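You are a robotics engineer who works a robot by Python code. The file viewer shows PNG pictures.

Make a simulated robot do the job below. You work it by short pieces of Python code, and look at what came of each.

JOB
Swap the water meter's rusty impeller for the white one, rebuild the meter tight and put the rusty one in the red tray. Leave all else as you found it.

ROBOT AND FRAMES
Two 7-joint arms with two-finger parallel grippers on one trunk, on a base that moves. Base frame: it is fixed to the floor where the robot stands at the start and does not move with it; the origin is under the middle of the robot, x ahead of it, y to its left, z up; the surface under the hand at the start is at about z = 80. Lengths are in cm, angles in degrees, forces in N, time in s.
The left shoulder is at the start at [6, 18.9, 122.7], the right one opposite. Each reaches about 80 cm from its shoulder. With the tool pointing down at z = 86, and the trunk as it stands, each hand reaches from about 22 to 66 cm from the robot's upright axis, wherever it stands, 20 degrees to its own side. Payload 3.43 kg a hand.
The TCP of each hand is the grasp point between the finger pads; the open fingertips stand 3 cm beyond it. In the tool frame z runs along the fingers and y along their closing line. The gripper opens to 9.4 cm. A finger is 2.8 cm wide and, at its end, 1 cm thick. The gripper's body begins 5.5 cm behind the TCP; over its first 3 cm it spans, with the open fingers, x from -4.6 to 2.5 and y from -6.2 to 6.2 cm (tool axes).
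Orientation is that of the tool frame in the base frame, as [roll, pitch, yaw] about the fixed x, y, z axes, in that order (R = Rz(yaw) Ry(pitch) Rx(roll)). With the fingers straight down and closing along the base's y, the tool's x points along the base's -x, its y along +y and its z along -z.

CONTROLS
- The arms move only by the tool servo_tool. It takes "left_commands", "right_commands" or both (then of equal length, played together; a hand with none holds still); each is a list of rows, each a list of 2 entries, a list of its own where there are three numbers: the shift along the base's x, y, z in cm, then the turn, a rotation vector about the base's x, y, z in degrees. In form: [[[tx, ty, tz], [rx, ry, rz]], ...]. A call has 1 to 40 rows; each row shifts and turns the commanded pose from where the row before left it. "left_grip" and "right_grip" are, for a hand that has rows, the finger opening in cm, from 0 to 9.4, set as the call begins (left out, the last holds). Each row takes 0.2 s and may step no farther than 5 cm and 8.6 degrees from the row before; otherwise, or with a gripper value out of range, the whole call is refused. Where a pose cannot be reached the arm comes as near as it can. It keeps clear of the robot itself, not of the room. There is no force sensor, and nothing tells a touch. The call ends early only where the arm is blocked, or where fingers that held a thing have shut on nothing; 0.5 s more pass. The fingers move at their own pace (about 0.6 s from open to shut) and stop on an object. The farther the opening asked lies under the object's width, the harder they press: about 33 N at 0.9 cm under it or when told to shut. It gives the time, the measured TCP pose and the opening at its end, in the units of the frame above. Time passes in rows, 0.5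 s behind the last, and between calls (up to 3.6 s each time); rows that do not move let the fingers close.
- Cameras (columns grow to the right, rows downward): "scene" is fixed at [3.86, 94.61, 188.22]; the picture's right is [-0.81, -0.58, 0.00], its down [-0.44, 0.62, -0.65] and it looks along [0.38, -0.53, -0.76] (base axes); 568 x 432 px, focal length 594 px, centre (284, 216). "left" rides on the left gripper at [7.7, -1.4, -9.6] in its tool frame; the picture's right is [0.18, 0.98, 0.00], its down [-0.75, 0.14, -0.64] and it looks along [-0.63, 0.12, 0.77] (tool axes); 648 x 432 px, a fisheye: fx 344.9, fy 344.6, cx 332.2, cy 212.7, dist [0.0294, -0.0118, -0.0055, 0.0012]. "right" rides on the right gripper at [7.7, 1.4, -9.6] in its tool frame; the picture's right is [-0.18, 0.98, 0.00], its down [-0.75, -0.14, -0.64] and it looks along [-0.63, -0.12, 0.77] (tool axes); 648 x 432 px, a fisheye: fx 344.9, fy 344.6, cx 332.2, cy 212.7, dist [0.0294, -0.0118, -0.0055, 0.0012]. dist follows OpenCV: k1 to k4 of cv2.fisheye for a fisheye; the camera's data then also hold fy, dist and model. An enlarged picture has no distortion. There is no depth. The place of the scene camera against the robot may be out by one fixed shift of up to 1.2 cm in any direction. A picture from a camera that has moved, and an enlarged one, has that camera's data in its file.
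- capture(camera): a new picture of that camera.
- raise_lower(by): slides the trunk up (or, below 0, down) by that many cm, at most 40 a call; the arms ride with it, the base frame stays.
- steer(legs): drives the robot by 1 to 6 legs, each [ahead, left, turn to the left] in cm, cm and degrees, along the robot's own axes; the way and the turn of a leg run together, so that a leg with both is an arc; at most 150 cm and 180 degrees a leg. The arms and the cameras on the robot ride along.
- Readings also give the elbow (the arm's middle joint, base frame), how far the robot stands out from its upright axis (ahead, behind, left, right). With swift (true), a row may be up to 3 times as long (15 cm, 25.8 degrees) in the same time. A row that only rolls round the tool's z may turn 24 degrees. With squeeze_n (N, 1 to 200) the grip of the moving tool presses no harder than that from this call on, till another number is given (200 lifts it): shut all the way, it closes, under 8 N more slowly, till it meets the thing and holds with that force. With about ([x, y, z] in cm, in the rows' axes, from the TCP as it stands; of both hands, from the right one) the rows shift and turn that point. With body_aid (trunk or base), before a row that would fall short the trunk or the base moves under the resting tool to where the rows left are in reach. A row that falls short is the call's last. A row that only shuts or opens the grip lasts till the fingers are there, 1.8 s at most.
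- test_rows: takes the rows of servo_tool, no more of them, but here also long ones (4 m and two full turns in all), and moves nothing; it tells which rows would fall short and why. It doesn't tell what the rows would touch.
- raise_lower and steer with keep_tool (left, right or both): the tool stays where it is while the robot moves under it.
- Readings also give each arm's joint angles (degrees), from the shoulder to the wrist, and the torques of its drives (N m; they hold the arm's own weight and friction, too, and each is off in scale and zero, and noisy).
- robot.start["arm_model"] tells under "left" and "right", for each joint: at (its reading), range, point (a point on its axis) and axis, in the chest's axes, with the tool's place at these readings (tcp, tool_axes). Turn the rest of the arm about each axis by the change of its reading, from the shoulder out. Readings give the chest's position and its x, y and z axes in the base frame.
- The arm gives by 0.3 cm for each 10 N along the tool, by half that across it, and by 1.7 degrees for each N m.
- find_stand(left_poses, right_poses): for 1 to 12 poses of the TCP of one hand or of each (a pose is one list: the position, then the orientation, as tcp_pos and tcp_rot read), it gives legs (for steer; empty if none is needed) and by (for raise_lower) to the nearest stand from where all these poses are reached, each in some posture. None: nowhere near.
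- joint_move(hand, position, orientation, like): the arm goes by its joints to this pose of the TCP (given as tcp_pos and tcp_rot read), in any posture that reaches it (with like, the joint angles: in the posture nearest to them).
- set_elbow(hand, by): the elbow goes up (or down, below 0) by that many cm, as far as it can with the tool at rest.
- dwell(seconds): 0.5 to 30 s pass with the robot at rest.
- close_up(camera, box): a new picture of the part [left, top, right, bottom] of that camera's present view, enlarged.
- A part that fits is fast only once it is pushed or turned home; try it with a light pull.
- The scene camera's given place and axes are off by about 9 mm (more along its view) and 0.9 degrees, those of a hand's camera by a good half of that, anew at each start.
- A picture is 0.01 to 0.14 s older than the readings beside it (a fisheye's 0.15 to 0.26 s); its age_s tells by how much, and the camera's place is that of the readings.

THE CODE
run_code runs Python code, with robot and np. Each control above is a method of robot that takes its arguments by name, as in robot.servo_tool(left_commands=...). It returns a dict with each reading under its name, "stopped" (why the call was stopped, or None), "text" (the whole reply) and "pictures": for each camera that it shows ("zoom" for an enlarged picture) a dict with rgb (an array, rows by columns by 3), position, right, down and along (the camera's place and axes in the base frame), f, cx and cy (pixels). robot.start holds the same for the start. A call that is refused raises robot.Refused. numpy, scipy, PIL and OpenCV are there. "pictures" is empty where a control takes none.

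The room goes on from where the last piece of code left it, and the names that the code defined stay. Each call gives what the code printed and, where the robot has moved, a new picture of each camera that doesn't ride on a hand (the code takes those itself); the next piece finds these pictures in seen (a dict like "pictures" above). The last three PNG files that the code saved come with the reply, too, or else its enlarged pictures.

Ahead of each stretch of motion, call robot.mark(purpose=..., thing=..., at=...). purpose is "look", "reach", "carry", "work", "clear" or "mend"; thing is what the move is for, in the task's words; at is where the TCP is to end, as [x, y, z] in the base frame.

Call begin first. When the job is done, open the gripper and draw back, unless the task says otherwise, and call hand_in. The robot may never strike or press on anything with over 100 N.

Request:
begin()

```text
The code runs in /workdir/runs/start0.
time_s: 0.0
left_tcp_pos: [43.5, 31.78, 105.34]
left_tcp_rot: [-180.0, -0.1, -180.0]
left_width: 9.41
left_joint angles: [19.0, 26.9, 17.7, 99.2, 0.0, 36.1, -19.0]
left_joint torques: [0.2, -17.11, -5.87, -3.7, -0.04, -0.02, 0.04]
left_elbow: [25.68, 25.82, 145.47]
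right_tcp_pos: [34.54, -5.67, 104.55]
right_tcp_rot: [-180.0, -0.2, 180.0]
right_width: 9.42
right_joint angles: [-24.8, 15.1, 23.6, 116.5, 0.0, 24.7, 24.8]
right_joint torques: [0.36, -8.7, -7.48, -2.6, -0.03, 0.0, 0.01]
right_elbow: [21.35, -11.81, 148.2]
trunk travel left (down, up): [-79.9, 19.1]
robot x, y, heading: [0.16, 0.18, -0.1]
stands out: [48.8, 23.0, 38.0, 27.5]
chest position: [0.16, 0.18, 122.54]
chest axes: [[1.0, 0.0, -0.0015], [0.0, 1.0, -0.0008], [0.0015, 0.0008, 1.0]]
at 0 s; pictures: scene
```

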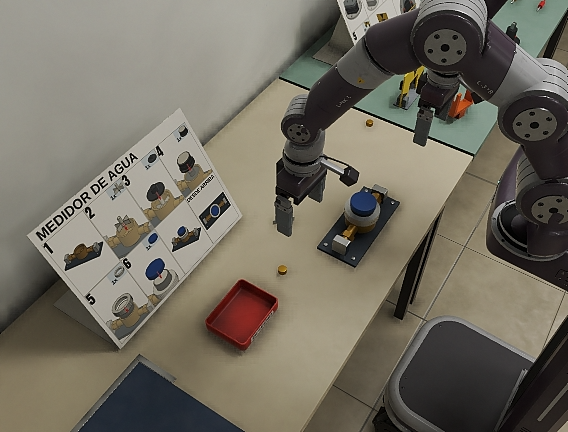

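```python
from PIL import Image
def save(p,name):
    Image.fromarray(np.asarray(p['rgb']).astype(np.uint8)).save(name)
r=robot.close_up(camera='scene',box=[20,100,250,350]); save(r['pictures']['zoom'],'a.png'); print(r['text'])
r=robot.close_up(camera='scene',box=[305,170,415,275]); save(r['pictures']['zoom'],'b.png')
r=robot.capture(camera='left'); save(r['pictures']['left'],'c.png'); print(r['text'])
print(robot.start.keys())
print(robot.start['arm_model'])
```

```text
1.73 times; it has an f, cx and cy of its own
taken
dict_keys(['stopped', 'text', 'time_s', 'left_tcp_pos', 'left_tcp_rot', 'left_width', 'left_joint angles', 'left_joint torques', 'left_elbow', 'right_tcp_pos', 'right_tcp_rot', 'right_width', 'right_joint angles', 'right_joint torques', 'right_elbow', 'trunk travel left (down, up)', 'robot x, y, heading', 'stands out', 'chest position', 'chest axes', 'pictures', 'arm_model'])
{'left': {'at': [18.98, 26.91, 17.72, 99.22, 0.01, 36.12, -18.99], 'range': [[-129.0, 129.0], [-18.0, 155.0], [-26.0, 95.0], [2.0, 147.0], [-164.0, 164.0], [-115.0, 55.0], [-172.0, 172.0]], 'point': [[5.83, 18.8, -9.94], [5.82, 18.79, 0.06], [12.59, 21.11, 14.23], [25.46, 25.54, 23.12], [32.94, 28.11, 18.19], [43.23, 31.65, 3.35], [43.24, 31.66, -3.65]], 'axis': [[-0.0015, -0.0008, 1.0], [-0.3252, 0.9456, 0.0003], [-0.3252, 0.9456, 0.0003], [-0.3252, 0.9456, 0.0003], [-0.559, -0.1925, 0.8065], [-0.3254, 0.9456, 0.0001], [-0.002, -0.0008, 1.0]], 'slides': [False, False, False, False, False, False, False], 'tcp': [43.27, 31.67, -17.15], 'tool_axes': [[-1.0, 0.0, -0.002], [0.0, 1.0, 0.0008], [0.002, 0.0008, -1.0]]}, 'right': {'at': [-24.77, 15.1, 23.63, 116.51, -0.03, 24.74, 24.79], 'range': [[-129.0, 129.0], [-18.0, 155.0], [-26.0, 95.0], [2.0, 147.0], [-164.0, 164.0], [-115.0, 55.0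], [-172.0, 172.0]], 'point': [[5.83, -18.97, -9.97], [5.82, -18.98, 0.03], [9.55, -17.26, 15.37], [21.01, -11.97, 25.61], [27.17, -9.13, 19.21], [34.19, -5.88, 2.52], [34.21, -5.88, -4.48]], 'axis': [[0.0015, 0.0008, -1.0], [-0.419, 0.908, 0.0001], [-0.419, 0.908, 0.0001], [-0.419, 0.908, 0.0001], [0.3818, 0.1763, -0.9073], [-0.4194, 0.9078, -0.0001], [0.002, 0.0008, -1.0]], 'slides': [False, False, False, False, False, False, False], 'tcp': [34.23, -5.87, -17.98], 'tool_axes': [[-1.0, -0.0001, -0.002], [-0.0001, 1.0, 0.0008], [0.002, 0.0008, -1.0]]}}
at 0 s; pictures: a.png, b.png, c.png
```

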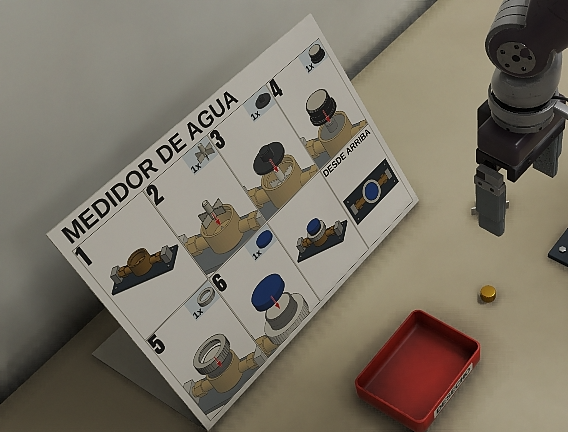

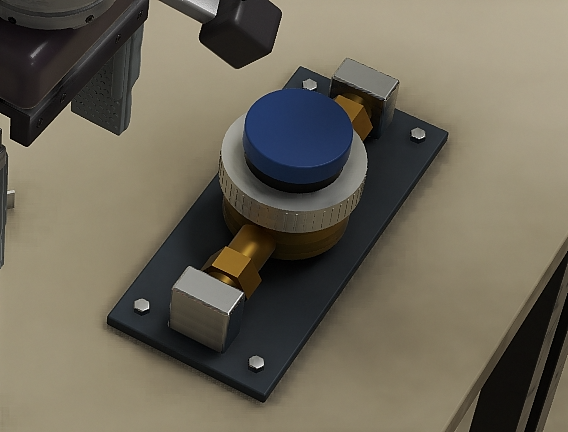

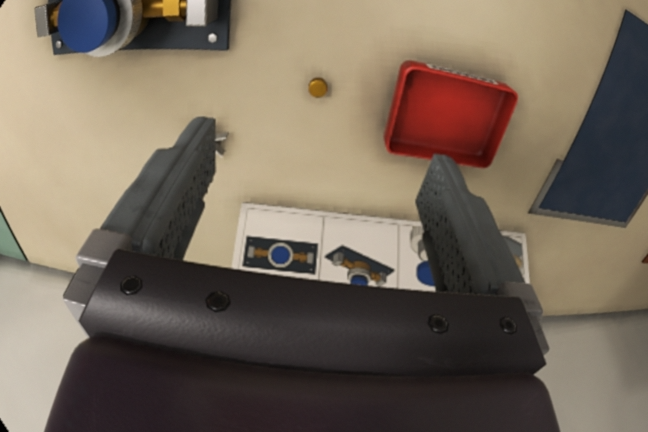

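```python
r=robot.close_up(camera='scene',box=[70,160,170,260]); save(r['pictures']['zoom'],'a.png')
r=robot.close_up(camera='scene',box=[130,115,230,215]); save(r['pictures']['zoom'],'b.png')
r=robot.close_up(camera='scene',box=[85,230,195,340]); save(r['pictures']['zoom'],'c.png')
```

```text
at 0 s; pictures: a.png, b.png, c.png
```

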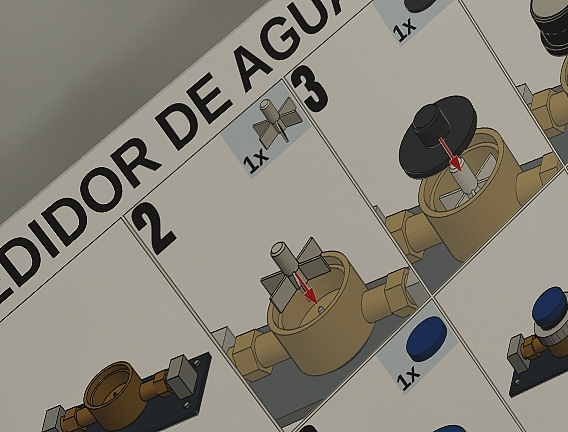

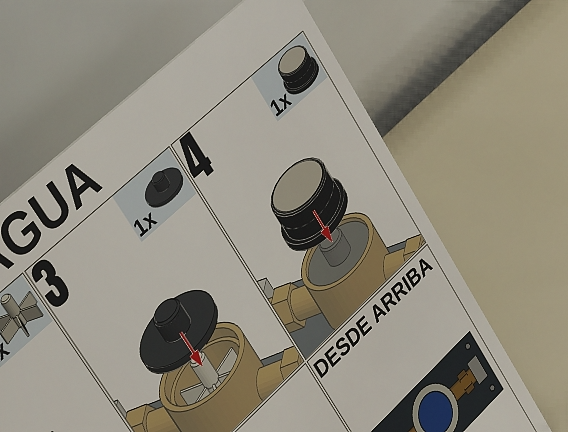

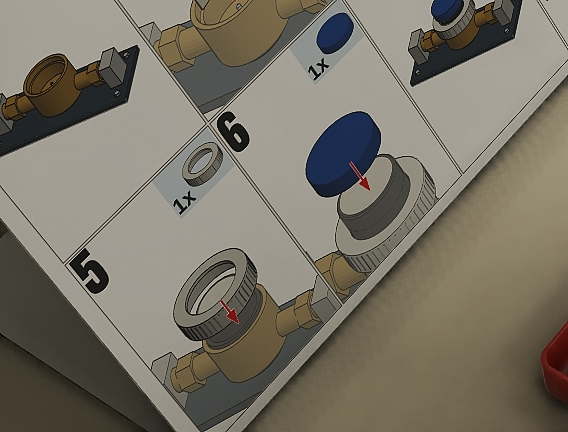

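```python
r=robot.capture(camera='right'); R0=r['pictures']['right']; save(R0,'a.png')
r=robot.capture(camera='left'); L0=r['pictures']['left']
r=robot.capture(camera='scene'); S0=r['pictures']['scene']
print({k:v for k,v in R0.items() if k!='rgb'})
print({k:v for k,v in L0.items() if k!='rgb'})
print({k:v for k,v in S0.items() if k!='rgb'})
r=robot.close_up(camera='scene',box=[160,170,250,260]); save(r['pictures']['zoom'],'b.png')
r=robot.close_up(camera='scene',box=[255,190,345,290]); save(r['pictures']['zoom'],'c.png')
```

```text
{'position': array([ 26.81,  -4.29, 114.27]), 'right': array([ 0.1839,  0.9829, -0.0013]), 'down': array([ 0.7539, -0.1402,  0.6419]), 'along': array([ 0.6307, -0.119 , -0.7668]), 'f': 344.9, 'cx': 332.2, 'cy': 212.7, 'fy': 344.6, 'dist': array([ 0.0294, -0.0118, -0.0055,  0.0012]), 'model': 'fisheye', 'age_s': 0.215}
{'position': array([ 35.89,  30.4 , 115.01]), 'right': array([-1.837e-01,  9.830e-01,  1.000e-04]), 'down': array([0.7543, 0.1409, 0.6412]), 'along': array([ 0.6303,  0.1177, -0.7674]), 'f': 344.9, 'cx': 332.2, 'cy': 212.7, 'fy': 344.6, 'dist': array([ 0.0294, -0.0118, -0.0055,  0.0012]), 'model': 'fisheye', 'age_s': 0.215}
{'position': array([  3.86,  94.61, 188.22]), 'right': array([-0.8132, -0.582 ,  0.    ]), 'down': array([-0.4429,  0.6188, -0.6488]), 'along': array([ 0.3776, -0.5276, -0.7609]), 'f': 593.5, 'cx': 284.0, 'cy': 216.0, 'age_s': 0.081}
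at 0 s; pictures: a.png, b.png, c.png
```

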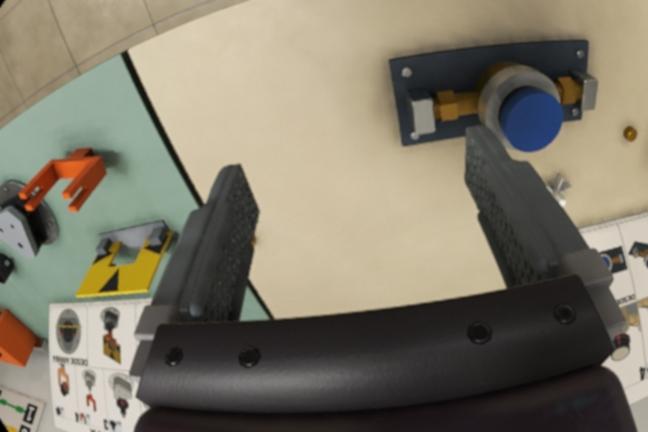

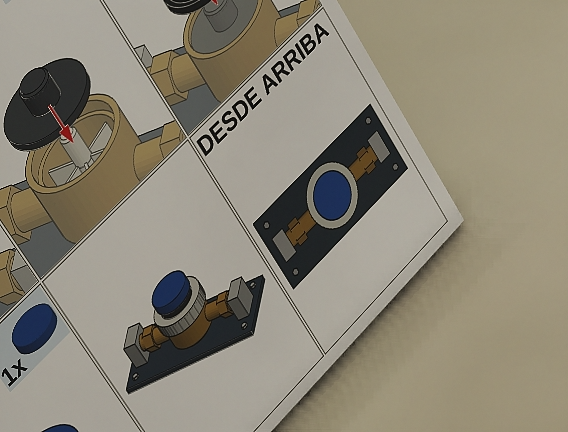

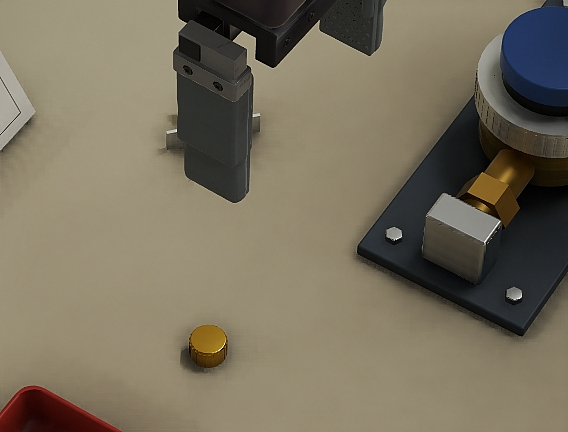

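```python
import cv2
from scipy.spatial.transform import Rotation as Rot
from scipy.optimize import least_squares
def ray(p,u,v):
    f=p['f']; fy=p.get('fy',f) or f
    x=(u-p['cx'])/f; y=(v-p['cy'])/fy
    if p.get('model')=='fisheye':
        td=np.hypot(x,y); k=p['dist']; t=td
        for _ in range(20):
            t=td/(1+k[0]*t**2+k[1]*t**4+k[2]*t**6+k[3]*t**8)
        s=np.sin(t)/max(td,1e-9)
        d=np.array([x*s,y*s,np.cos(t)])
    else: d=np.array([x,y,1.])
    w=d[0]*np.array(p['right'])+d[1]*np.array(p['down'])+d[2]*np.array(p['along'])
    return np.array(p['position'],float),w/np.linalg.norm(w)
def proj(p,X):
    X=np.atleast_2d(np.array(X,float))-np.array(p['position'])
    c=np.stack([X@np.array(p['right']),X@np.array(p['down']),X@np.array(p['along'])],1)
    f=p['f']; fy=p.get('fy',f) or f
    if p.get('model')=='fisheye':
        r=np.hypot(c[:,0],c[:,1]); t=np.arctan2(r,c[:,2]); k=p['dist']
        td=t*(1+k[0]*t**2+k[1]*t**4+k[2]*t**6+k[3]*t**8)
        x=c[:,0]/np.maximum(r,1e-9)*td; y=c[:,1]/np.maximum(r,1e-9)*td
    else: x=c[:,0]/c[:,2]; y=c[:,1]/c[:,2]
    return np.stack([x*f+p['cx'],y*fy+p['cy']],1)
def onz(p,u,v,z):
    o,d=ray(p,u,v); return o+d*(z-o[2])/d[2]
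def tri(obs):
    A=np.zeros((3,3));b=np.zeros(3);rs=[]
    for p,u,v in obs:
        o,d=ray(p,u,v); M=np.eye(3)-np.outer(d,d); A+=M;b+=M@o; rs.append((o,M))
    X=np.linalg.solve(A,b)
    return X,[round(float(np.linalg.norm(M@(X-o))),2) for o,M in rs]
def zoom(cam,box,name=None):
    r=robot.close_up(camera=cam,box=[int(b) for b in box]); p=r['pictures']['zoom']
    if name: save(p,name)
    return p
def meta(p): return {k:v for k,v in p.items() if k!='rgb'}
np.set_printoptions(precision=2,suppress=True)
ZR0=zoom('right',[380,20,620,180],'a.png'); print(meta(ZR0),ZR0['rgb'].shape)
ZL0=zoom('left',[20,0,260,160],'b.png'); print(meta(ZL0))
ZS0=zoom('scene',[305,175,415,275],'c.png'); print(meta(ZS0))
```

```text
{'position': array([ 26.81,  -4.29, 114.27]), 'right': array([ 0.18,  0.98, -0.  ]), 'down': array([ 0.75, -0.14,  0.64]), 'along': array([ 0.63, -0.12, -0.77]), 'f': 574.0, 'cx': -80.4, 'cy': 595.3, 'age_s': 0.215} (648, 648, 3)
{'position': array([ 35.89,  30.4 , 115.01]), 'right': array([-0.18,  0.98,  0.  ]), 'down': array([0.75, 0.14, 0.64]), 'along': array([ 0.63,  0.12, -0.77]), 'f': 482.4, 'cx': 750.8, 'cy': 617.5, 'age_s': 0.215}
{'position': array([  3.86,  94.61, 188.22]), 'right': array([-0.81, -0.58,  0.  ]), 'down': array([-0.44,  0.62, -0.65]), 'along': array([ 0.38, -0.53, -0.76]), 'f': 2563.7, 'cx': -44.3, 'cy': 177.1, 'age_s': 0.081}
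at 0 s; pictures: a.png, b.png, c.png
```

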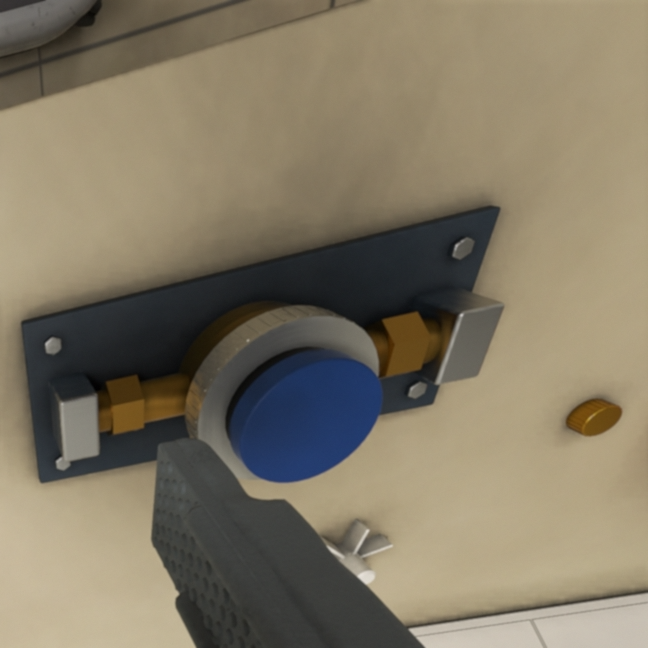

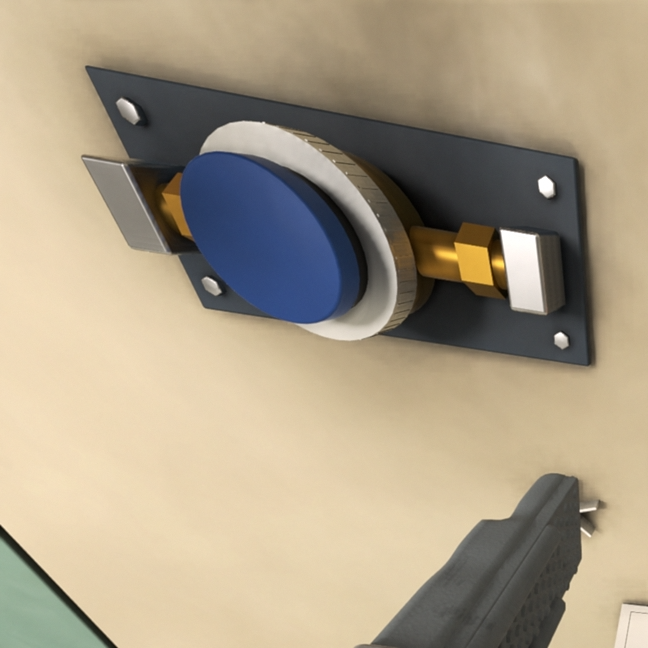

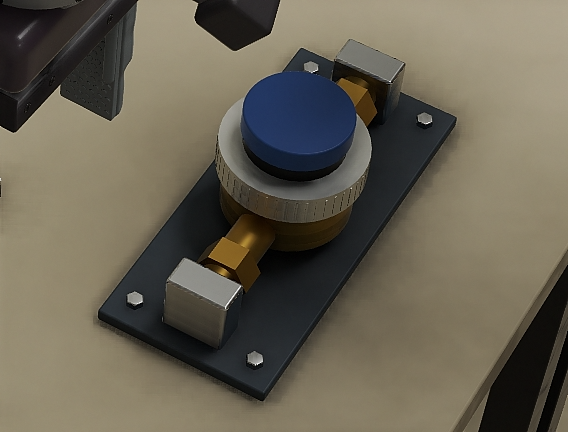

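```python
pts={'nr':[(53,345),(128,110),(425,118)],'nl':[(463,247),(546,186),(254,357)],'fr':[(62,463),(210,286),(311,66)],'fl':[(418,389),(561,340),(135,298)],
'c_nr':[(22,321),(86,66),(456,117)],'c_nl':[(500,207),(578,158),(263,394)]}
for k,v in pts.items():
    o=[(ZR0,*v[0]),(ZL0,*v[1]),(ZS0,*v[2])]
    print(k,tri(o),tri(o[:2]), 'scene on z81',onz(ZS0,*v[2],81))
ZR1=zoom('right',[470,55,580,165],'a.png')
ZL1=zoom('left',[40,0,160,70],'b.png')
ZS1=zoom('scene',[330,180,400,245],'c.png')
```

```text
nr (array([37.77,  1.11, 81.59]), [0.2, 0.64, 0.72]) (array([37.47,  0.91, 82.23]), [0.11, 0.11]) scene on z81 [38.21  1.41 81.  ]
nl (array([36.86, 20.75, 81.63]), [0.34, 0.92, 0.86]) (array([36.5 , 20.18, 82.64]), [0.2, 0.2]) scene on z81 [37.35 21.23 81.  ]
fr (array([44.9 ,  1.37, 81.6 ]), [0.13, 0.72, 0.77]) (array([44.43,  1.19, 82.32]), [0.06, 0.06]) scene on z81 [45.43  1.69 81.  ]
fl (array([43.95, 21.09, 81.6 ]), [0.31, 0.97, 0.86]) (array([43.38, 20.5 , 82.72]), [0.15, 0.15]) scene on z81 [44.48 21.58 81.  ]
c_nr (array([36.49, -0.4 , 81.07]), [0.3, 0.62, 0.73]) (array([36.19, -0.58, 81.67]), [0.18, 0.18]) scene on z81 [36.83  0.33 81.  ]
c_nl (array([35.47, 22.2 , 81.09]), [0.31, 0.85, 0.78]) (array([35.19, 21.64, 82.08]), [0.17, 0.17]) scene on z81 [35.75 22.98 81.  ]
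at 0 s; pictures: a.png, b.png, c.png
```

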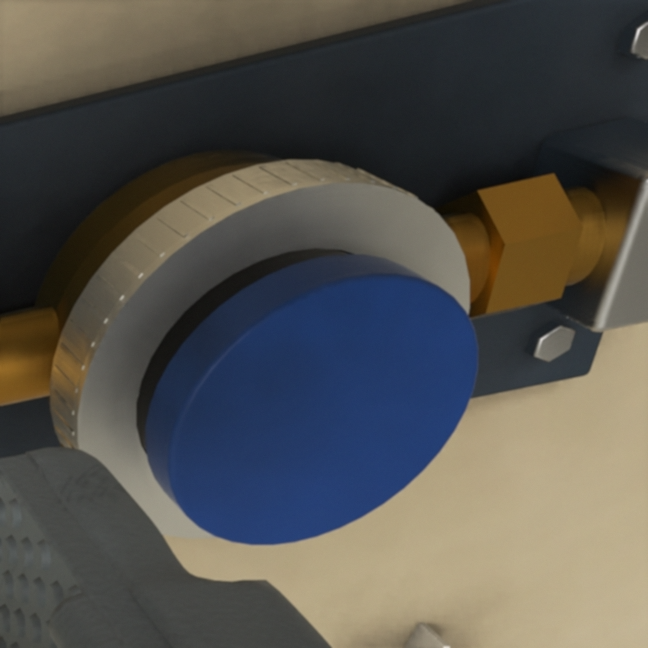

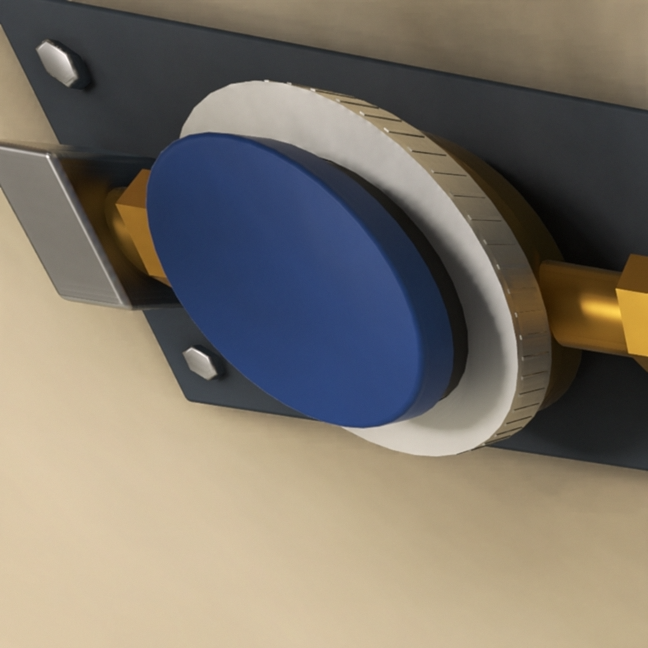

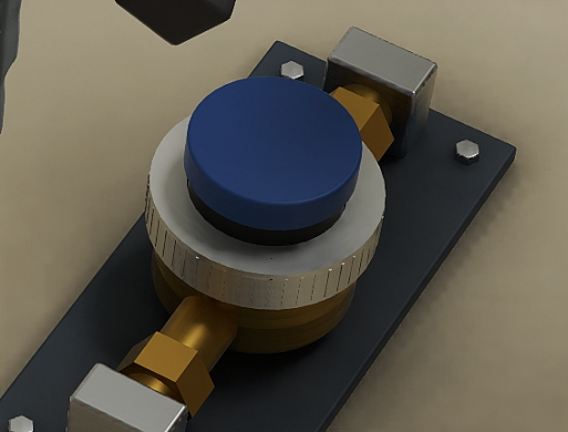

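```python
CAL={'L':np.zeros(6),'R':np.zeros(6),'S':np.zeros(6)}
def corr(p,c):
    A=np.stack([p['right'],p['down'],p['along']],1)
    A2=A@Rot.from_rotvec(np.radians(c[:3])).as_matrix()
    q=dict(p); q['position']=np.array(p['position'])+A@c[3:6]
    q['right'],q['down'],q['along']=A2.T
    return q
def circ(c,r,n=180,a0=0,a1=360):
    t=np.radians(np.linspace(a0,a1,n)); return np.stack([c[0]+r*np.cos(t),c[1]+r*np.sin(t),np.full(n,c[2])],1)
PO=[] # (cam,pic,name,u,v)
CO=[] # (cam,pic,name,pts)
for k,v in pts.items():
    PO+= [('R',ZR0,k,*v[0]),('L',ZL0,k,*v[1]),('S',ZS0,k,*v[2])]
PO+=[('R',ZR1,'fl',556,343),('L',ZL1,'nr',56,62),('L',ZL1,'fr',199,362)]
CO+=[('R',ZR1,'cap',[(478,355),(455,300),(420,281),(380,274),(330,283),(270,315),(215,368),(180,430),(171,475),(260,545),(330,530),(400,487),(455,425)]),
('L',ZL1,'cap',[(147,210),(155,165),(200,134),(250,145),(300,180),(360,240),(400,300),(420,365),(410,410),(365,427),(300,410),(230,360),(175,290)]),
('S',ZS1,'cap',[(186,140),(210,95),(272,76),(335,97),(362,148),(340,186),(280,205),(215,187)]),
('R',ZR1,'ring',[(470,285),(452,228),(410,194),(345,182),(280,194),(200,235),(130,305),(90,370),(77,430)]),
('L',ZL1,'ring',[(181,130),(205,97),(255,81),(320,97),(400,153),(460,220),(500,290),(517,360),(508,415),(480,446),(435,456),(380,445)]),
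('S',ZS1,'ring',[(148,185),(160,143),(385,195),(370,238),(330,268),(265,279),(200,258),(160,222)])]
def overlay(p,c,curves,name,pts=None,scale=1):
    q=corr(p,c); im=np.asarray(p['rgb']).astype(np.uint8).copy()
    if scale!=1: im=cv2.resize(im,None,fx=scale,fy=scale,interpolation=cv2.INTER_CUBIC)
    cols=[(255,0,0),(0,255,0),(255,255,0),(0,255,255),(255,0,255),(255,128,0)]
    for i,X in enumerate(curves):
        for u,v in proj(q,X):
            if abs(u)<5000 and abs(v)<5000: cv2.circle(im,(int(round((u+.5)*scale-.5)),int(round((v+.5)*scale-.5))),1,cols[i%6],-1)
    if pts is not None:
        for u,v in pts: cv2.circle(im,(int(round(u*scale)),int(round(v*scale))),2,(255,255,255),1)
    Image.fromarray(im).save(name)
P3={};C3={'cap':[90,3],'ring':[88,4]};AX=np.array([40.7,11.])
def bundle(verbose=True):
    global AX
    pn=sorted({o[2] for o in PO}); cn=sorted({o[2] for o in CO})
    for n in pn:
        if n not in P3: P3[n]=tri([(o[1],o[3],o[4]) for o in PO if o[2]==n])[0]
    x0=np.concatenate([CAL['L'],CAL['R'],CAL['S'],AX]+[P3[n] for n in pn]+[C3[n] for n in cn])
    def un(x):
        cal={'L':x[:6],'R':x[6:12],'S':x[12:18]}; ax=x[18:20]
        P={n:x[20+3*i:23+3*i] for i,n in enumerate(pn)}; b=20+3*len(pn)
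        C={n:x[b+2*i:b+2*i+2] for i,n in enumerate(cn)}
        return cal,ax,P,C
    def res(x):
        cal,ax,P,C=un(x); r=[]
        r+=list(cal['L']/.3)+list(cal['R']/.3)+list(cal['S']/np.array([.55]*3+[.7,.7,1.]))
        for cam,p,n,u,v in PO:
            o,d=ray(corr(p,cal[cam]),u,v); w=P[n]-o; D=np.linalg.norm(w)
            r+=list((w/D-d)/(0.0015 if cam!='S' else 0.0005))
        for cam,p,n,uv in CO:
            q=corr(p,cal[cam]); wt=min(1,np.sqrt(8/len(uv)))
            for u,v in uv:
                X=onz(q,u,v,C[n][0]); D=np.linalg.norm(X-q['position'])
                r.append(wt*(np.linalg.norm(X[:2]-ax)-C[n][1])/D/(0.0018 if cam!='S' else 0.0005))
        for f in EXTRA: r+=list(f(cal,ax,P,C))
        return np.array(r)
    s=least_squares(res,x0,loss='soft_l1',f_scale=2)
    cal,AX,P,C=un(s.x); CAL.update(cal);P3.update(P);C3.update(C)
    sd=un(np.sqrt(np.diag(np.linalg.pinv(s.jac.T@s.jac))))
    if verbose:
        print('rms',np.sqrt(np.mean(s.fun**2)),'max',np.abs(s.fun).max()); print(cal); print('sd',sd[0]);print('AX',AX,sd[1]); print(P); print(C,sd[3])
EXTRA=[]
bundle()
cv=[circ([*AX,C3[n][0]],C3[n][1]) for n in C3]
overlay(ZR1,CAL['R'],cv,'a.png');overlay(ZL1,CAL['L'],cv,'b.png');overlay(ZS1,CAL['S'],cv,'c.png')
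```

```text
rms 0.7550721613323621 max 2.9813108019249306
{'L': array([-0.18, -0.29, -0.25,  0.83,  0.11, -0.14]), 'R': array([-0.16,  0.01,  0.08, -0.33, -0.05,  0.22]), 'S': array([-0.08,  0.36,  0.01,  0.32, -0.92,  1.24])}
sd {'L': array([0.25, 0.25, 0.22, 0.37, 0.23, 0.24]), 'R': array([0.24, 0.26, 0.22, 0.34, 0.24, 0.25]), 'S': array([0.26, 0.24, 0.26, 0.54, 0.6 , 1.09])}
AX [40.73 10.71] [0.26 0.33]
{'c_nl': array([35.34, 21.86, 81.32]), 'c_nr': array([36.32, -0.85, 81.19]), 'fl': array([43.78, 20.73, 81.88]), 'fr': array([44.72,  0.92, 81.75]), 'nl': array([36.72, 20.39, 81.83]), 'nr': array([37.61,  0.65, 81.71])}
{'cap': array([89.26,  2.88]), 'ring': array([86.93,  3.99])} {'cap': array([0.36, 0.03]), 'ring': array([0.38, 0.04])}
at 0 s; pictures: a.png, b.png, c.png
```

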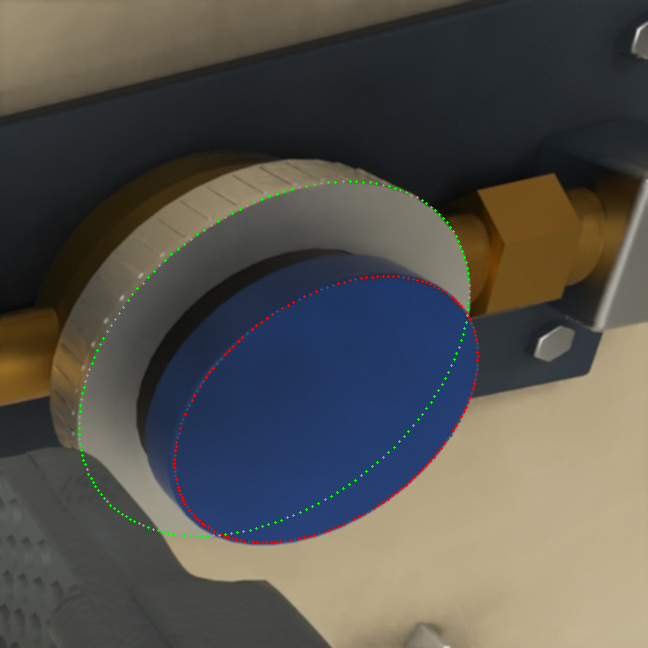

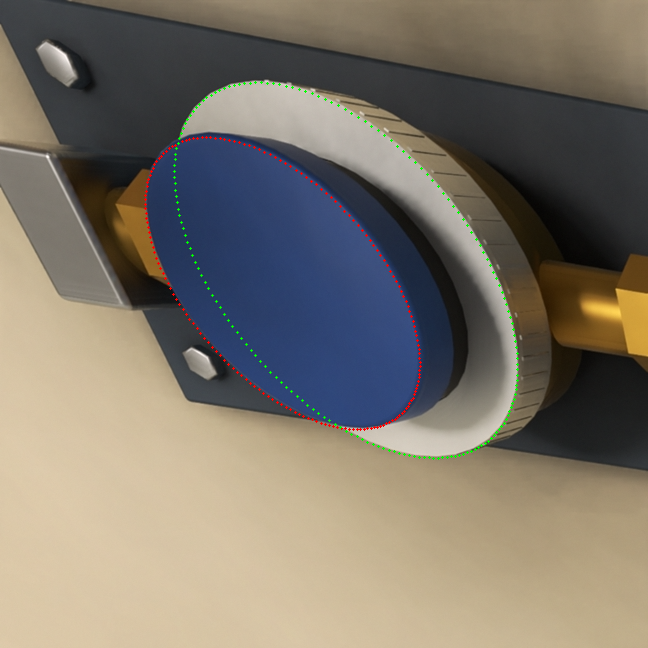

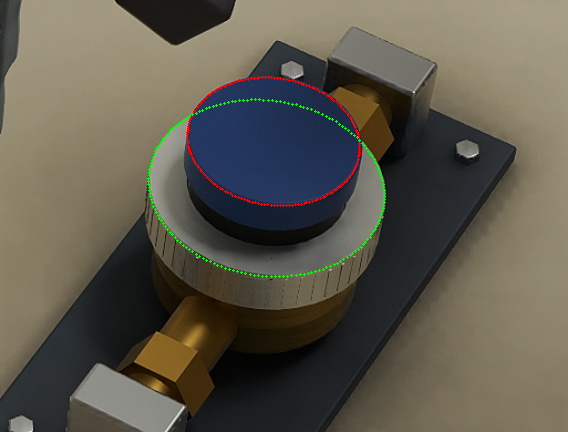

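```python
st=robot.start
def T(r,h): 
    return np.array(r[h+'_tcp_pos'],float),Rot.from_euler('xyz',r[h+'_tcp_rot'],degrees=True).as_matrix()
def fing(r,h,w=None):
    p,R=T(r,h); w=r[h+'_width'] if w is None else w; out=[]
    for s in (-1,1):
        X=[[x,s*w/2,3] for x in np.linspace(-1.4,1.4,29)]+[[0,s*w/2,z] for z in np.linspace(-2,3,26)]+[[x,s*w/2,0] for x in np.linspace(-1.4,1.4,15)]+[[0,s*(w/2+y),3] for y in np.linspace(0,1,11)]
        out.append(p+np.array(X)@R.T)
    return out
FR1=zoom('right',[140,150,320,330]);FR2=zoom('right',[440,115,620,295])
FL1=zoom('left',[80,100,260,280]);FL2=zoom('left',[380,130,560,310])
ims=[]
for p,h in((FR1,'right'),(FR2,'right'),(FL1,'left'),(FL2,'left')):
    q=dict(p);q['rgb']=np.clip((np.asarray(p['rgb'])/255.)**0.6*255,0,255)
    overlay(q,np.zeros(6),fing(st,h),'t.png'); ims.append(np.array(Image.open('t.png')))
import os; os.remove('t.png')
Image.fromarray(np.hstack(ims[:2])).save('a.png');Image.fromarray(np.hstack(ims[2:])).save('b.png')
FS1=zoom('scene',[260,165,350,245]);FS2=zoom('scene',[390,80,480,160])
overlay(FS1,CAL['S'],fing(st,'left'),'c.png');a=np.array(Image.open('c.png'));overlay(FS2,CAL['S'],fing(st,'right'),'c.png');b=np.array(Image.open('c.png'));Image.fromarray(np.hstack([a,b])).save('c.png');print(a.shape)
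```

```text
(432, 568, 3)
at 0 s; pictures: a.png, b.png, c.png
```

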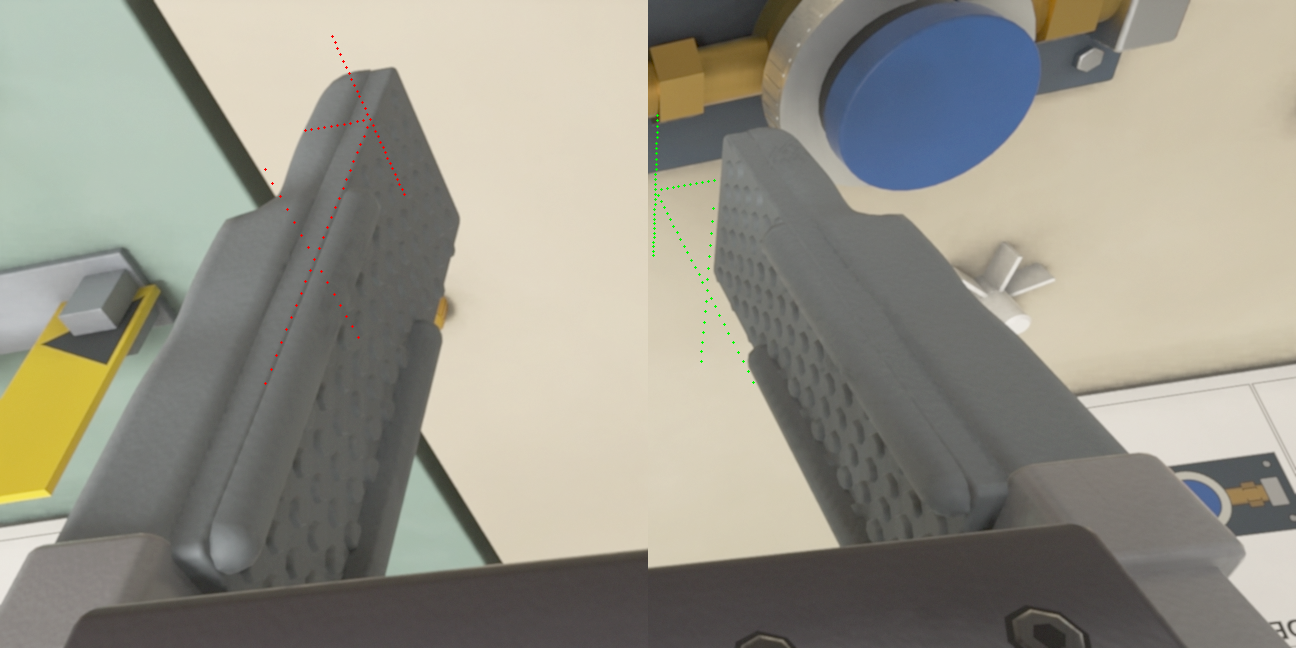

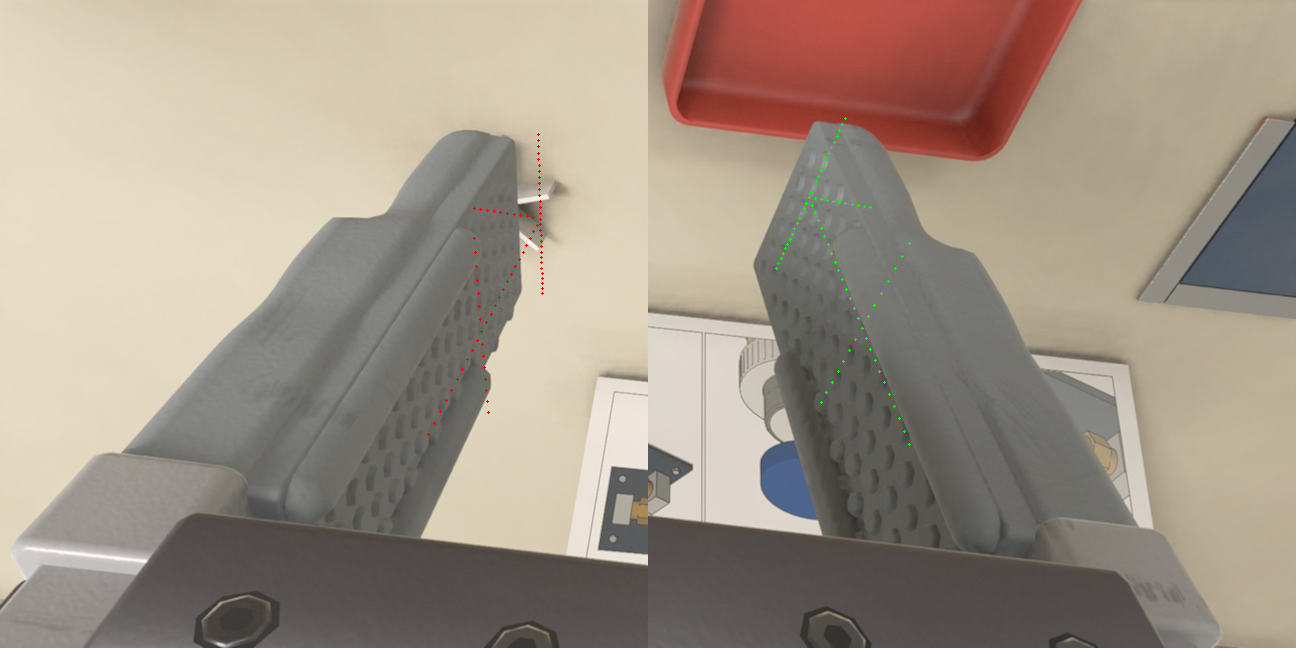

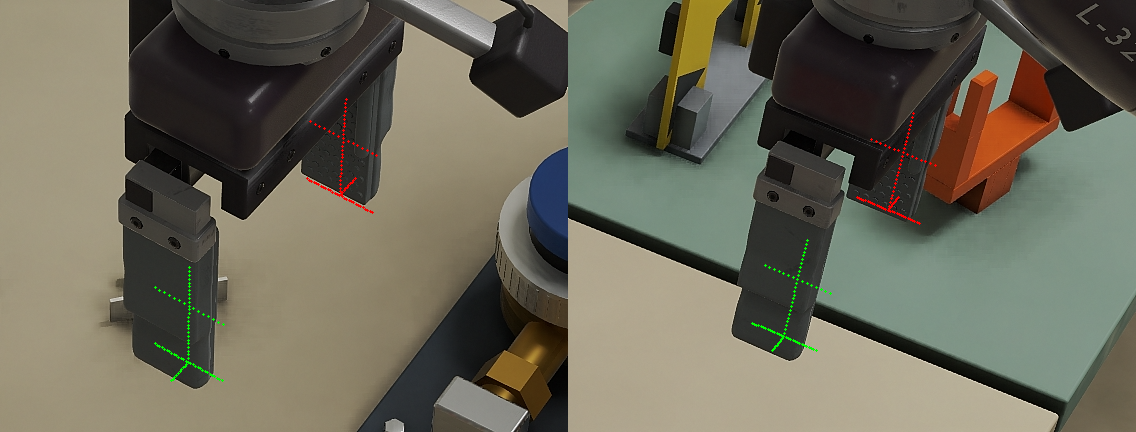

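```python
FO=[('R',FR1,'right',st,1,-1,394,68),('R',FR1,'right',st,-1,-1,460,217),('R',FR2,'right',st,1,1,76,137),('R',FR2,'right',st,-1,1,66,272),
('L',FL1,'left',st,1,-1,514,139),('L',FL1,'left',st,-1,-1,521,288),('L',FL2,'left',st,1,1,167,122),('L',FL2,'left',st,-1,1,106,264)]
def fres(cal,ax,P,C):
    r=[]
    for cam,p,h,rd,sx,sy,u,v in FO:
        t,R=T(rd,h); X=t+R@np.array([sx*1.3,sy*(rd[h+'_width']/2+FE),2.95])
        o,d=ray(corr(p,cal[cam]),u,v); w=X-o
        r+=list((w-d*(w@d))/0.08)
    return r
EXTRA=[fres]
for FE in (0,0.1,0.2):
    bundle(); print(np.array(fres(CAL,0,0,0)).reshape(-1,3)*.08)
```

```text
rms 0.7504036605935481 max 3.3289333273404713
{'L': array([-0.06, -0.34,  0.08,  0.48,  0.02, -0.09]), 'R': array([-0.25, -0.03,  0.36, -0.95, -0.42,  0.36]), 'S': array([-0.1 ,  0.48,  0.22,  0.27, -1.01,  0.81])}
sd {'L': array([0.23, 0.24, 0.14, 0.08, 0.07, 0.11]), 'R': array([0.23, 0.24, 0.17, 0.08, 0.07, 0.11]), 'S': array([0.26, 0.22, 0.23, 0.5 , 0.57, 0.56])}
AX [40.62 10.21] [0.09 0.07]
{'c_nl': array([35.24, 21.49, 80.87]), 'c_nr': array([36.11, -1.37, 80.75]), 'fl': array([43.74, 20.32, 81.44]), 'fr': array([44.58,  0.38, 81.31]), 'nl': array([36.62, 20.  , 81.38]), 'nr': array([37.42,  0.13, 81.28])}
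{'cap': array([88.86,  2.9 ]), 'ring': array([86.52,  4.02])} {'cap': array([0.15, 0.02]), 'ring': array([0.16, 0.02])}
[[ 0.01  0.02 -0.  ]
 [-0.02 -0.01 -0.01]
 [-0.01 -0.   -0.01]
 [-0.06 -0.01 -0.05]
 [ 0.04 -0.02  0.03]
 [ 0.02 -0.01  0.02]
 [ 0.02  0.    0.01]
 [-0.02  0.01 -0.01]]
rms 0.7622117095747444 max 3.345283447696511
{'L': array([-0.05, -0.36,  0.09,  0.49,  0.06, -0.34]), 'R': array([-0.24, -0.03,  0.38, -0.97, -0.39,  0.11]), 'S': array([-0.09,  0.51,  0.22,  0.32, -1.07,  0.72])}
sd {'L': array([0.23, 0.24, 0.14, 0.08, 0.07, 0.11]), 'R': array([0.23, 0.24, 0.17, 0.08, 0.07, 0.11]), 'S': array([0.26, 0.23, 0.23, 0.5 , 0.57, 0.56])}
AX [40.48 10.21] [0.09 0.07]
{'c_nl': array([35.1 , 21.48, 81.11]), 'c_nr': array([35.96, -1.36, 81.  ]), 'fl': array([43.59, 20.31, 81.68]), 'fr': array([44.43,  0.39, 81.55]), 'nl': array([36.48, 20.  , 81.63]), 'nr': array([37.27,  0.14, 81.53])}
{'cap': array([89.09,  2.9 ]), 'ring': array([86.76,  4.02])} {'cap': array([0.15, 0.02]), 'ring': array([0.16, 0.02])}
[[ 0.02  0.01  0.01]
 [-0.04 -0.03 -0.02]
 [-0.    0.01  0.  ]
 [-0.08  0.01 -0.06]
 [ 0.06 -0.03  0.04]
 [ 0.   -0.03  0.01]
 [ 0.04  0.01  0.03]
 [-0.04  0.03 -0.02]]
rms 0.792109543542278 max 3.36107773384586
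{'L': array([-0.04, -0.36,  0.1 ,  0.5 ,  0.1 , -0.61]), 'R': array([-0.23, -0.02,  0.39, -0.99, -0.35, -0.14]), 'S': array([-0.08,  0.55,  0.22,  0.38, -1.13,  0.63])}
sd {'L': array([0.23, 0.24, 0.14, 0.08, 0.08, 0.12]), 'R': array([0.23, 0.24, 0.17, 0.08, 0.08, 0.11]), 'S': array([0.26, 0.23, 0.23, 0.51, 0.58, 0.56])}
AX [40.33 10.21] [0.09 0.07]
{'c_nl': array([34.95, 21.47, 81.36]), 'c_nr': array([35.82, -1.35, 81.25]), 'fl': array([43.44, 20.3 , 81.93]), 'fr': array([44.27,  0.39, 81.8 ]), 'nl': array([36.33, 19.99, 81.88]), 'nr': array([37.12,  0.14, 81.78])}
{'cap': array([89.33,  2.9 ]), 'ring': array([87.  ,  4.02])} {'cap': array([0.15, 0.02]), 'ring': array([0.16, 0.02])}
[[ 0.04 -0.01  0.02]
 [-0.06 -0.05 -0.02]
 [ 0.01  0.03  0.01]
 [-0.1   0.03 -0.07]
 [ 0.08 -0.05  0.05]
 [-0.01 -0.05  0.  ]
 [ 0.06  0.02  0.04]
 [-0.06  0.05 -0.02]]
at 0 s; pictures: none, as the robot has not moved
```

```python
FE=0; bundle(False)
def oncyl(p,u,v,r,ax=None):
    ax=AX if ax is None else np.array(ax)
    o,d=ray(p,u,v); a=d[:2]@d[:2]; b=2*d[:2]@(o[:2]-ax); c=(o[:2]-ax)@(o[:2]-ax)-r*r
    t=(-b-np.sqrt(max(b*b-4*a*c,0)))/(2*a); return o+t*d
s1=corr(ZS1,CAL['S']); r1=corr(ZR1,CAL['R']); l1=corr(ZL1,CAL['L'])
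print('cap bottom',oncyl(s1,275,230,2.95),oncyl(r1,215,318,2.95),oncyl(l1,440,290,2.95))
print('ring bottom',oncyl(s1,265,308,4.05),oncyl(r1,150,228,4.05),oncyl(l1,538,290,4.05))
for p,uv in((s1,(270,245)),(r1,(200,309)),(l1,(466,320))):
    X=onz(p,*uv,86.52);print('ring inner',np.linalg.norm(X[:2]-AX))
X=onz(s1,255,353,80.8);print('body r',np.linalg.norm(X[:2]-AX))
s0=corr(S0,CAL['S'])
for n,uv in dict(brass1=(282,270),brass2=(369,124),tabNR=(473,156),tabFR=(278,78),tabN=(303,432),tray=(242,320),board1=(243,216),board2=(118,349)).items(): print(n,onz(s0,*uv,80))
zs=corr(ZS0,CAL['S']);zr=corr(ZR0,CAL['R']);zl=corr(ZL0,CAL['L'])
print('block',tri([(zs,226,309),(zr,503,304),(zl,538,233)]))
print('imp',onz(zr,366,576,83),onz(zr,350,555,81))
l0=corr(L0,CAL['L'])
print('tray corners',[tri([(s0,*a),(l0,*b)]) for a,b in[((241,279),(386,150)),((279,299),(403,61)),((244,347),(518,91)),((205,322),(489,168))]])
print(robot.test_rows(right_commands=[[[6.1,15.9,-8],[0,0,0]],[[0,0,-8],[0,0,0]],[[0,0,0],[0,0,-120]],[[0,0,0],[0,0,120]],[[0,0,0],[0,0,150]]])['text'])
```

```text
cap bottom [38.98 12.66 87.65] [38.48  8.19 87.78] [40.04 13.11 87.46]
ring bottom [38.46 13.64 84.86] [37.37  7.8  85.13] [39.94 14.21 84.79]
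ring inner 2.6525140085799372
ring inner 2.521380336564412
ring inner 2.7824872386885686
body r 2.7477930132589634
brass1 [48.26 31.07 80.  ]
brass2 [ 56.98 -22.86  80.  ]
tabNR [ 28.38 -27.61  80.  ]
tabFR [ 89.48 -25.21  80.  ]
tabN [24.31 58.32 80.  ]
tray [47.75 46.24 80.  ]
board1 [64.96 23.6  80.  ]
board2 [64.   65.87 80.  ]
block (array([38.46, 20.39, 84.49]), [0.06, 0.05, 0.1])
imp [56.16 20.21 83.  ] [55.84 20.18 81.  ]
tray corners [(array([52.8 , 39.69, 82.81]), [0.12, 0.12]), (array([43.16, 38.92, 82.59]), [0.3, 0.3]), (array([42.62, 51.91, 82.53]), [0.07, 0.07]), (array([52.25, 52.26, 83.07]), [0.07, 0.07])]
every row is in reach
at 0 s; pictures: scene
```

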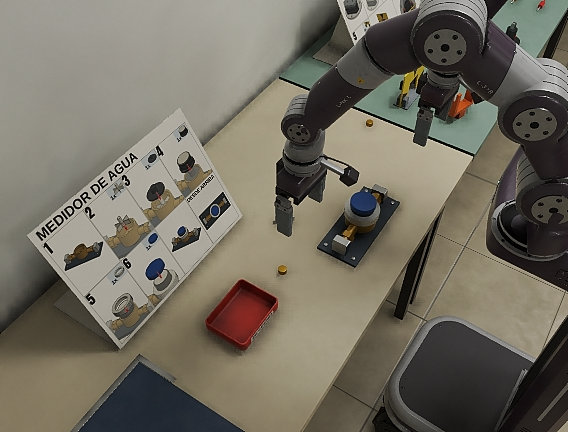

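```python
last=st
def R_yaw(a): return Rot.from_euler('xyz',[180,0,180+a],degrees=True)
def yaw_of(r,h):
    R=T(r,h)[1]; return np.degrees(np.arctan2(-R[0,1],R[1,1]))
def tilt_of(r,h): return np.degrees(T(r,h)[1][:2,2])
def show(r,h):
    print(h,'pos',np.array(r[h+'_tcp_pos']),'yaw %.1f'%yaw_of(r,h),'tilt',tilt_of(r,h),'w',r[h+'_width'],'j7',r[h+'_joint angles'][6],'tq',r[h+'_joint torques'],'stop',r['stopped'],'t',r['time_s'])
def polyline(W,blend):
    W=[np.array(w,float) for w in W]; out=[W[0]]
    for i in range(1,len(W)-1):
        a,b,c=W[i-1],W[i],W[i+1]; la=np.linalg.norm(b-a); lc=np.linalg.norm(c-b)
        da=min(blend,la*(0.9 if i==1 else .5)); dc=min(blend,lc*(0.9 if i==len(W)-2 else .5))
        p0=b+(a-b)/la*da; p2=b+(c-b)/lc*dc
        for t in np.linspace(0,1,15): out.append((1-t)**2*p0+2*t*(1-t)*b+t*t*p2)
    out.append(W[-1]); return np.array(out)
def prof(n):
    v=np.minimum(np.minimum(np.arange(1,n+1),np.arange(n,0,-1)),3).astype(float)
    return np.concatenate([[0],np.cumsum(v)/v.sum()])
def plan(h,W,yaw=None,step=2.5,blend=3,turn=None):
    p0,Rm=T(last,h); P=polyline([p0]+list(W),blend)
    s=np.concatenate([[0],np.cumsum(np.linalg.norm(np.diff(P,axis=0),axis=1))])
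    rv=np.zeros(3)
    if yaw is not None: rv=np.degrees((R_yaw(yaw)*Rot.from_matrix(Rm).inv()).as_rotvec())
    if turn is not None: rv=np.array([0,0,turn],float)
    n=1
    while np.diff(prof(n)).max()*s[-1]>step or np.diff(prof(n)).max()*np.linalg.norm(rv)>8.4: n+=1
    f=prof(n); Q=np.stack([np.interp(f*s[-1],s,P[:,k]) for k in range(3)],1)
    return [[[float(x) for x in d],[float(x) for x in rv*df]] for d,df in zip(np.diff(Q,axis=0),np.diff(f))]
LOG=[]
def run(h,rows,grip=None,quiet=False,**kw):
    global last
    a={h+'_commands':rows}
    if grip is not None: a[h+'_grip']=grip
    last=robot.servo_tool(**a,**kw); LOG.append({k:v for k,v in last.items() if k!='pictures'})
    if not quiet: show(last,h)
    return last
def go(h,W,yaw=None,grip=None,step=2.5,blend=3,turn=None,**kw): return run(h,plan(h,W,yaw,step,blend,turn),grip,**kw)
def cap_(cam,name=None):
    p=robot.capture(camera=cam)['pictures'][cam]
    if name: save(p,name)
    return p
robot.mark(purpose='reach',thing='blue cap of the water meter',at=[40.6,10.2,90.8])
r=go('right',[[40.6,10.2,99],[40.6,10.2,94]],yaw=0,grip=8.0,blend=5)
print(r['text'])
R1=cap_('right','a.png'); rd1=last
ZR2=zoom('right',[240,50,460,270])
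cv=[circ([*AX,C3[n][0]],C3[n][1]) for n in C3]
overlay(ZR2,CAL['R'],cv+fing(last,'right'),'b.png')
```

```text
right pos [40.52 10.21 94.17] yaw 0.1 tilt [ 0.1 -0.1] w 8.0 j7 40.3 tq [0.55, -14.42, -9.03, -2.81, 0.0, -0.03, -0.01] stop None t 3.2
time_s: 3.2
left_tcp_pos: [43.53, 31.83, 105.32]
left_tcp_rot: [-179.9, -0.1, -180.0]
left_width: 9.41
left_joint angles: [19.0, 26.9, 17.7, 99.2, 0.0, 36.2, -19.0]
left_joint torques: [0.21, -17.28, -5.86, -3.78, -0.02, -0.05, 0.02]
left_elbow: [25.95, 25.69, 145.65]
right_tcp_pos: [40.52, 10.21, 94.17]
right_tcp_rot: [-179.9, 0.1, -179.9]
right_width: 8.0
right_joint angles: [-40.1, 48.6, 18.6, 81.6, -0.2, 30.9, 40.3]
right_joint torques: [0.55, -14.42, -9.03, -2.81, 0.0, -0.03, -0.01]
right_elbow: [27.04, -0.79, 136.04]
right joints allow a turn about the tool's z of: [130.0, -210.0]
trunk travel left (down, up): [-79.9, 19.1]
robot x, y, heading: [0.16, 0.18, -0.1]
stands out: [48.8, 23.0, 38.1, 28.0]
chest position: [0.26, 0.2, 122.62]
chest axes: [[1.0, 0.0, -0.0018], [0.0, 1.0, -0.0013], [0.0018, 0.0013, 1.0]]
at 3 s; pictures: scene, a.png, b.png
```

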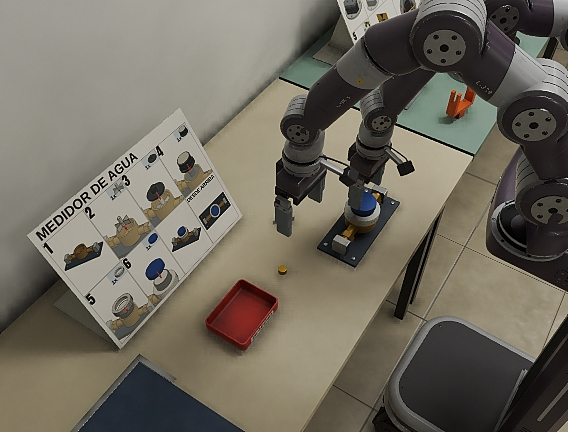

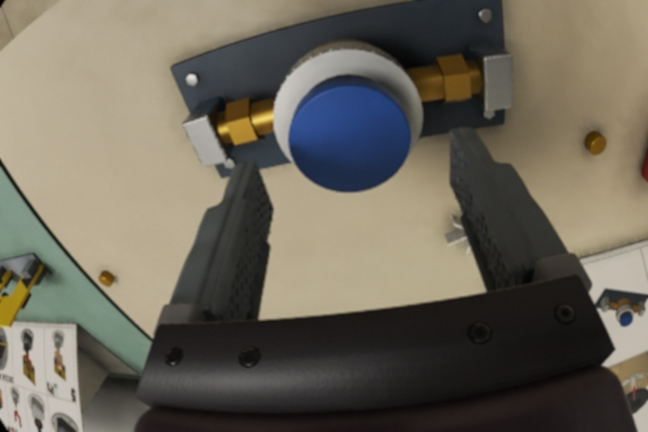

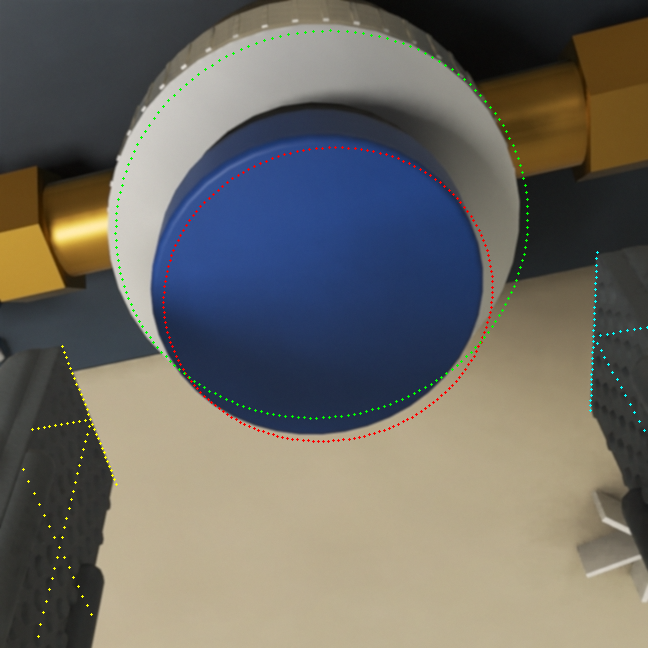

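```python
from scipy.ndimage import map_coordinates, gaussian_filter
def edges(p,c,X,rad=14,thr=3):
    q=corr(p,c); uv=proj(q,X); im=gaussian_filter(np.asarray(p['rgb'],float),(1,1,0)); H,W=im.shape[:2]
    tg=np.gradient(uv,axis=0); tg/=np.linalg.norm(tg,axis=1)[:,None]; nm=np.stack([tg[:,1],-tg[:,0]],1); out=[]
    s=np.arange(-rad,rad+.01,.25)
    for a,n in zip(uv,nm):
        P=a+s[:,None]*n
        if P.min()<1 or P[:,0].max()>W-2 or P[:,1].max()>H-2: continue
        v=np.stack([map_coordinates(im[...,k],[P[:,1],P[:,0]],order=3,prefilter=False) for k in range(3)],1)
        g=np.linalg.norm(np.gradient(v,.25,axis=0),axis=1); i=g.argmax()
        if g[i]>thr and 0<i<len(s)-1: out.append(tuple(P[i]))
    return out
r=robot.capture(camera='right'); print(r.keys()); print(meta(r['pictures']['right'])['position'],R1['position'],ZR2['position'])
R1=r['pictures']['right']
ZR2=zoom('right',[240,15,460,235])
e1=edges(ZR2,CAL['R'],circ([AX[0]-.15,AX[1]-.15,88.85],2.92,24,-85,85))
e2=edges(ZR2,CAL['R'],circ([AX[0]-.15,AX[1]-.15,86.52],4.02,30,70,290),rad=10)
overlay(ZR2,CAL['R'],cv,'a.png',pts=e1+e2)
ZR3=zoom('right',[160,50,280,185],'b.png');ZR4=zoom('right',[420,0,540,130],'c.png')
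```

```text
dict_keys(['stopped', 'text', 'taken', 'pictures'])
[ 32.76  11.55 103.77] [ 32.76  11.55 103.77] [ 32.76  11.55 103.77]
at 3 s; pictures: a.png, b.png, c.png
```

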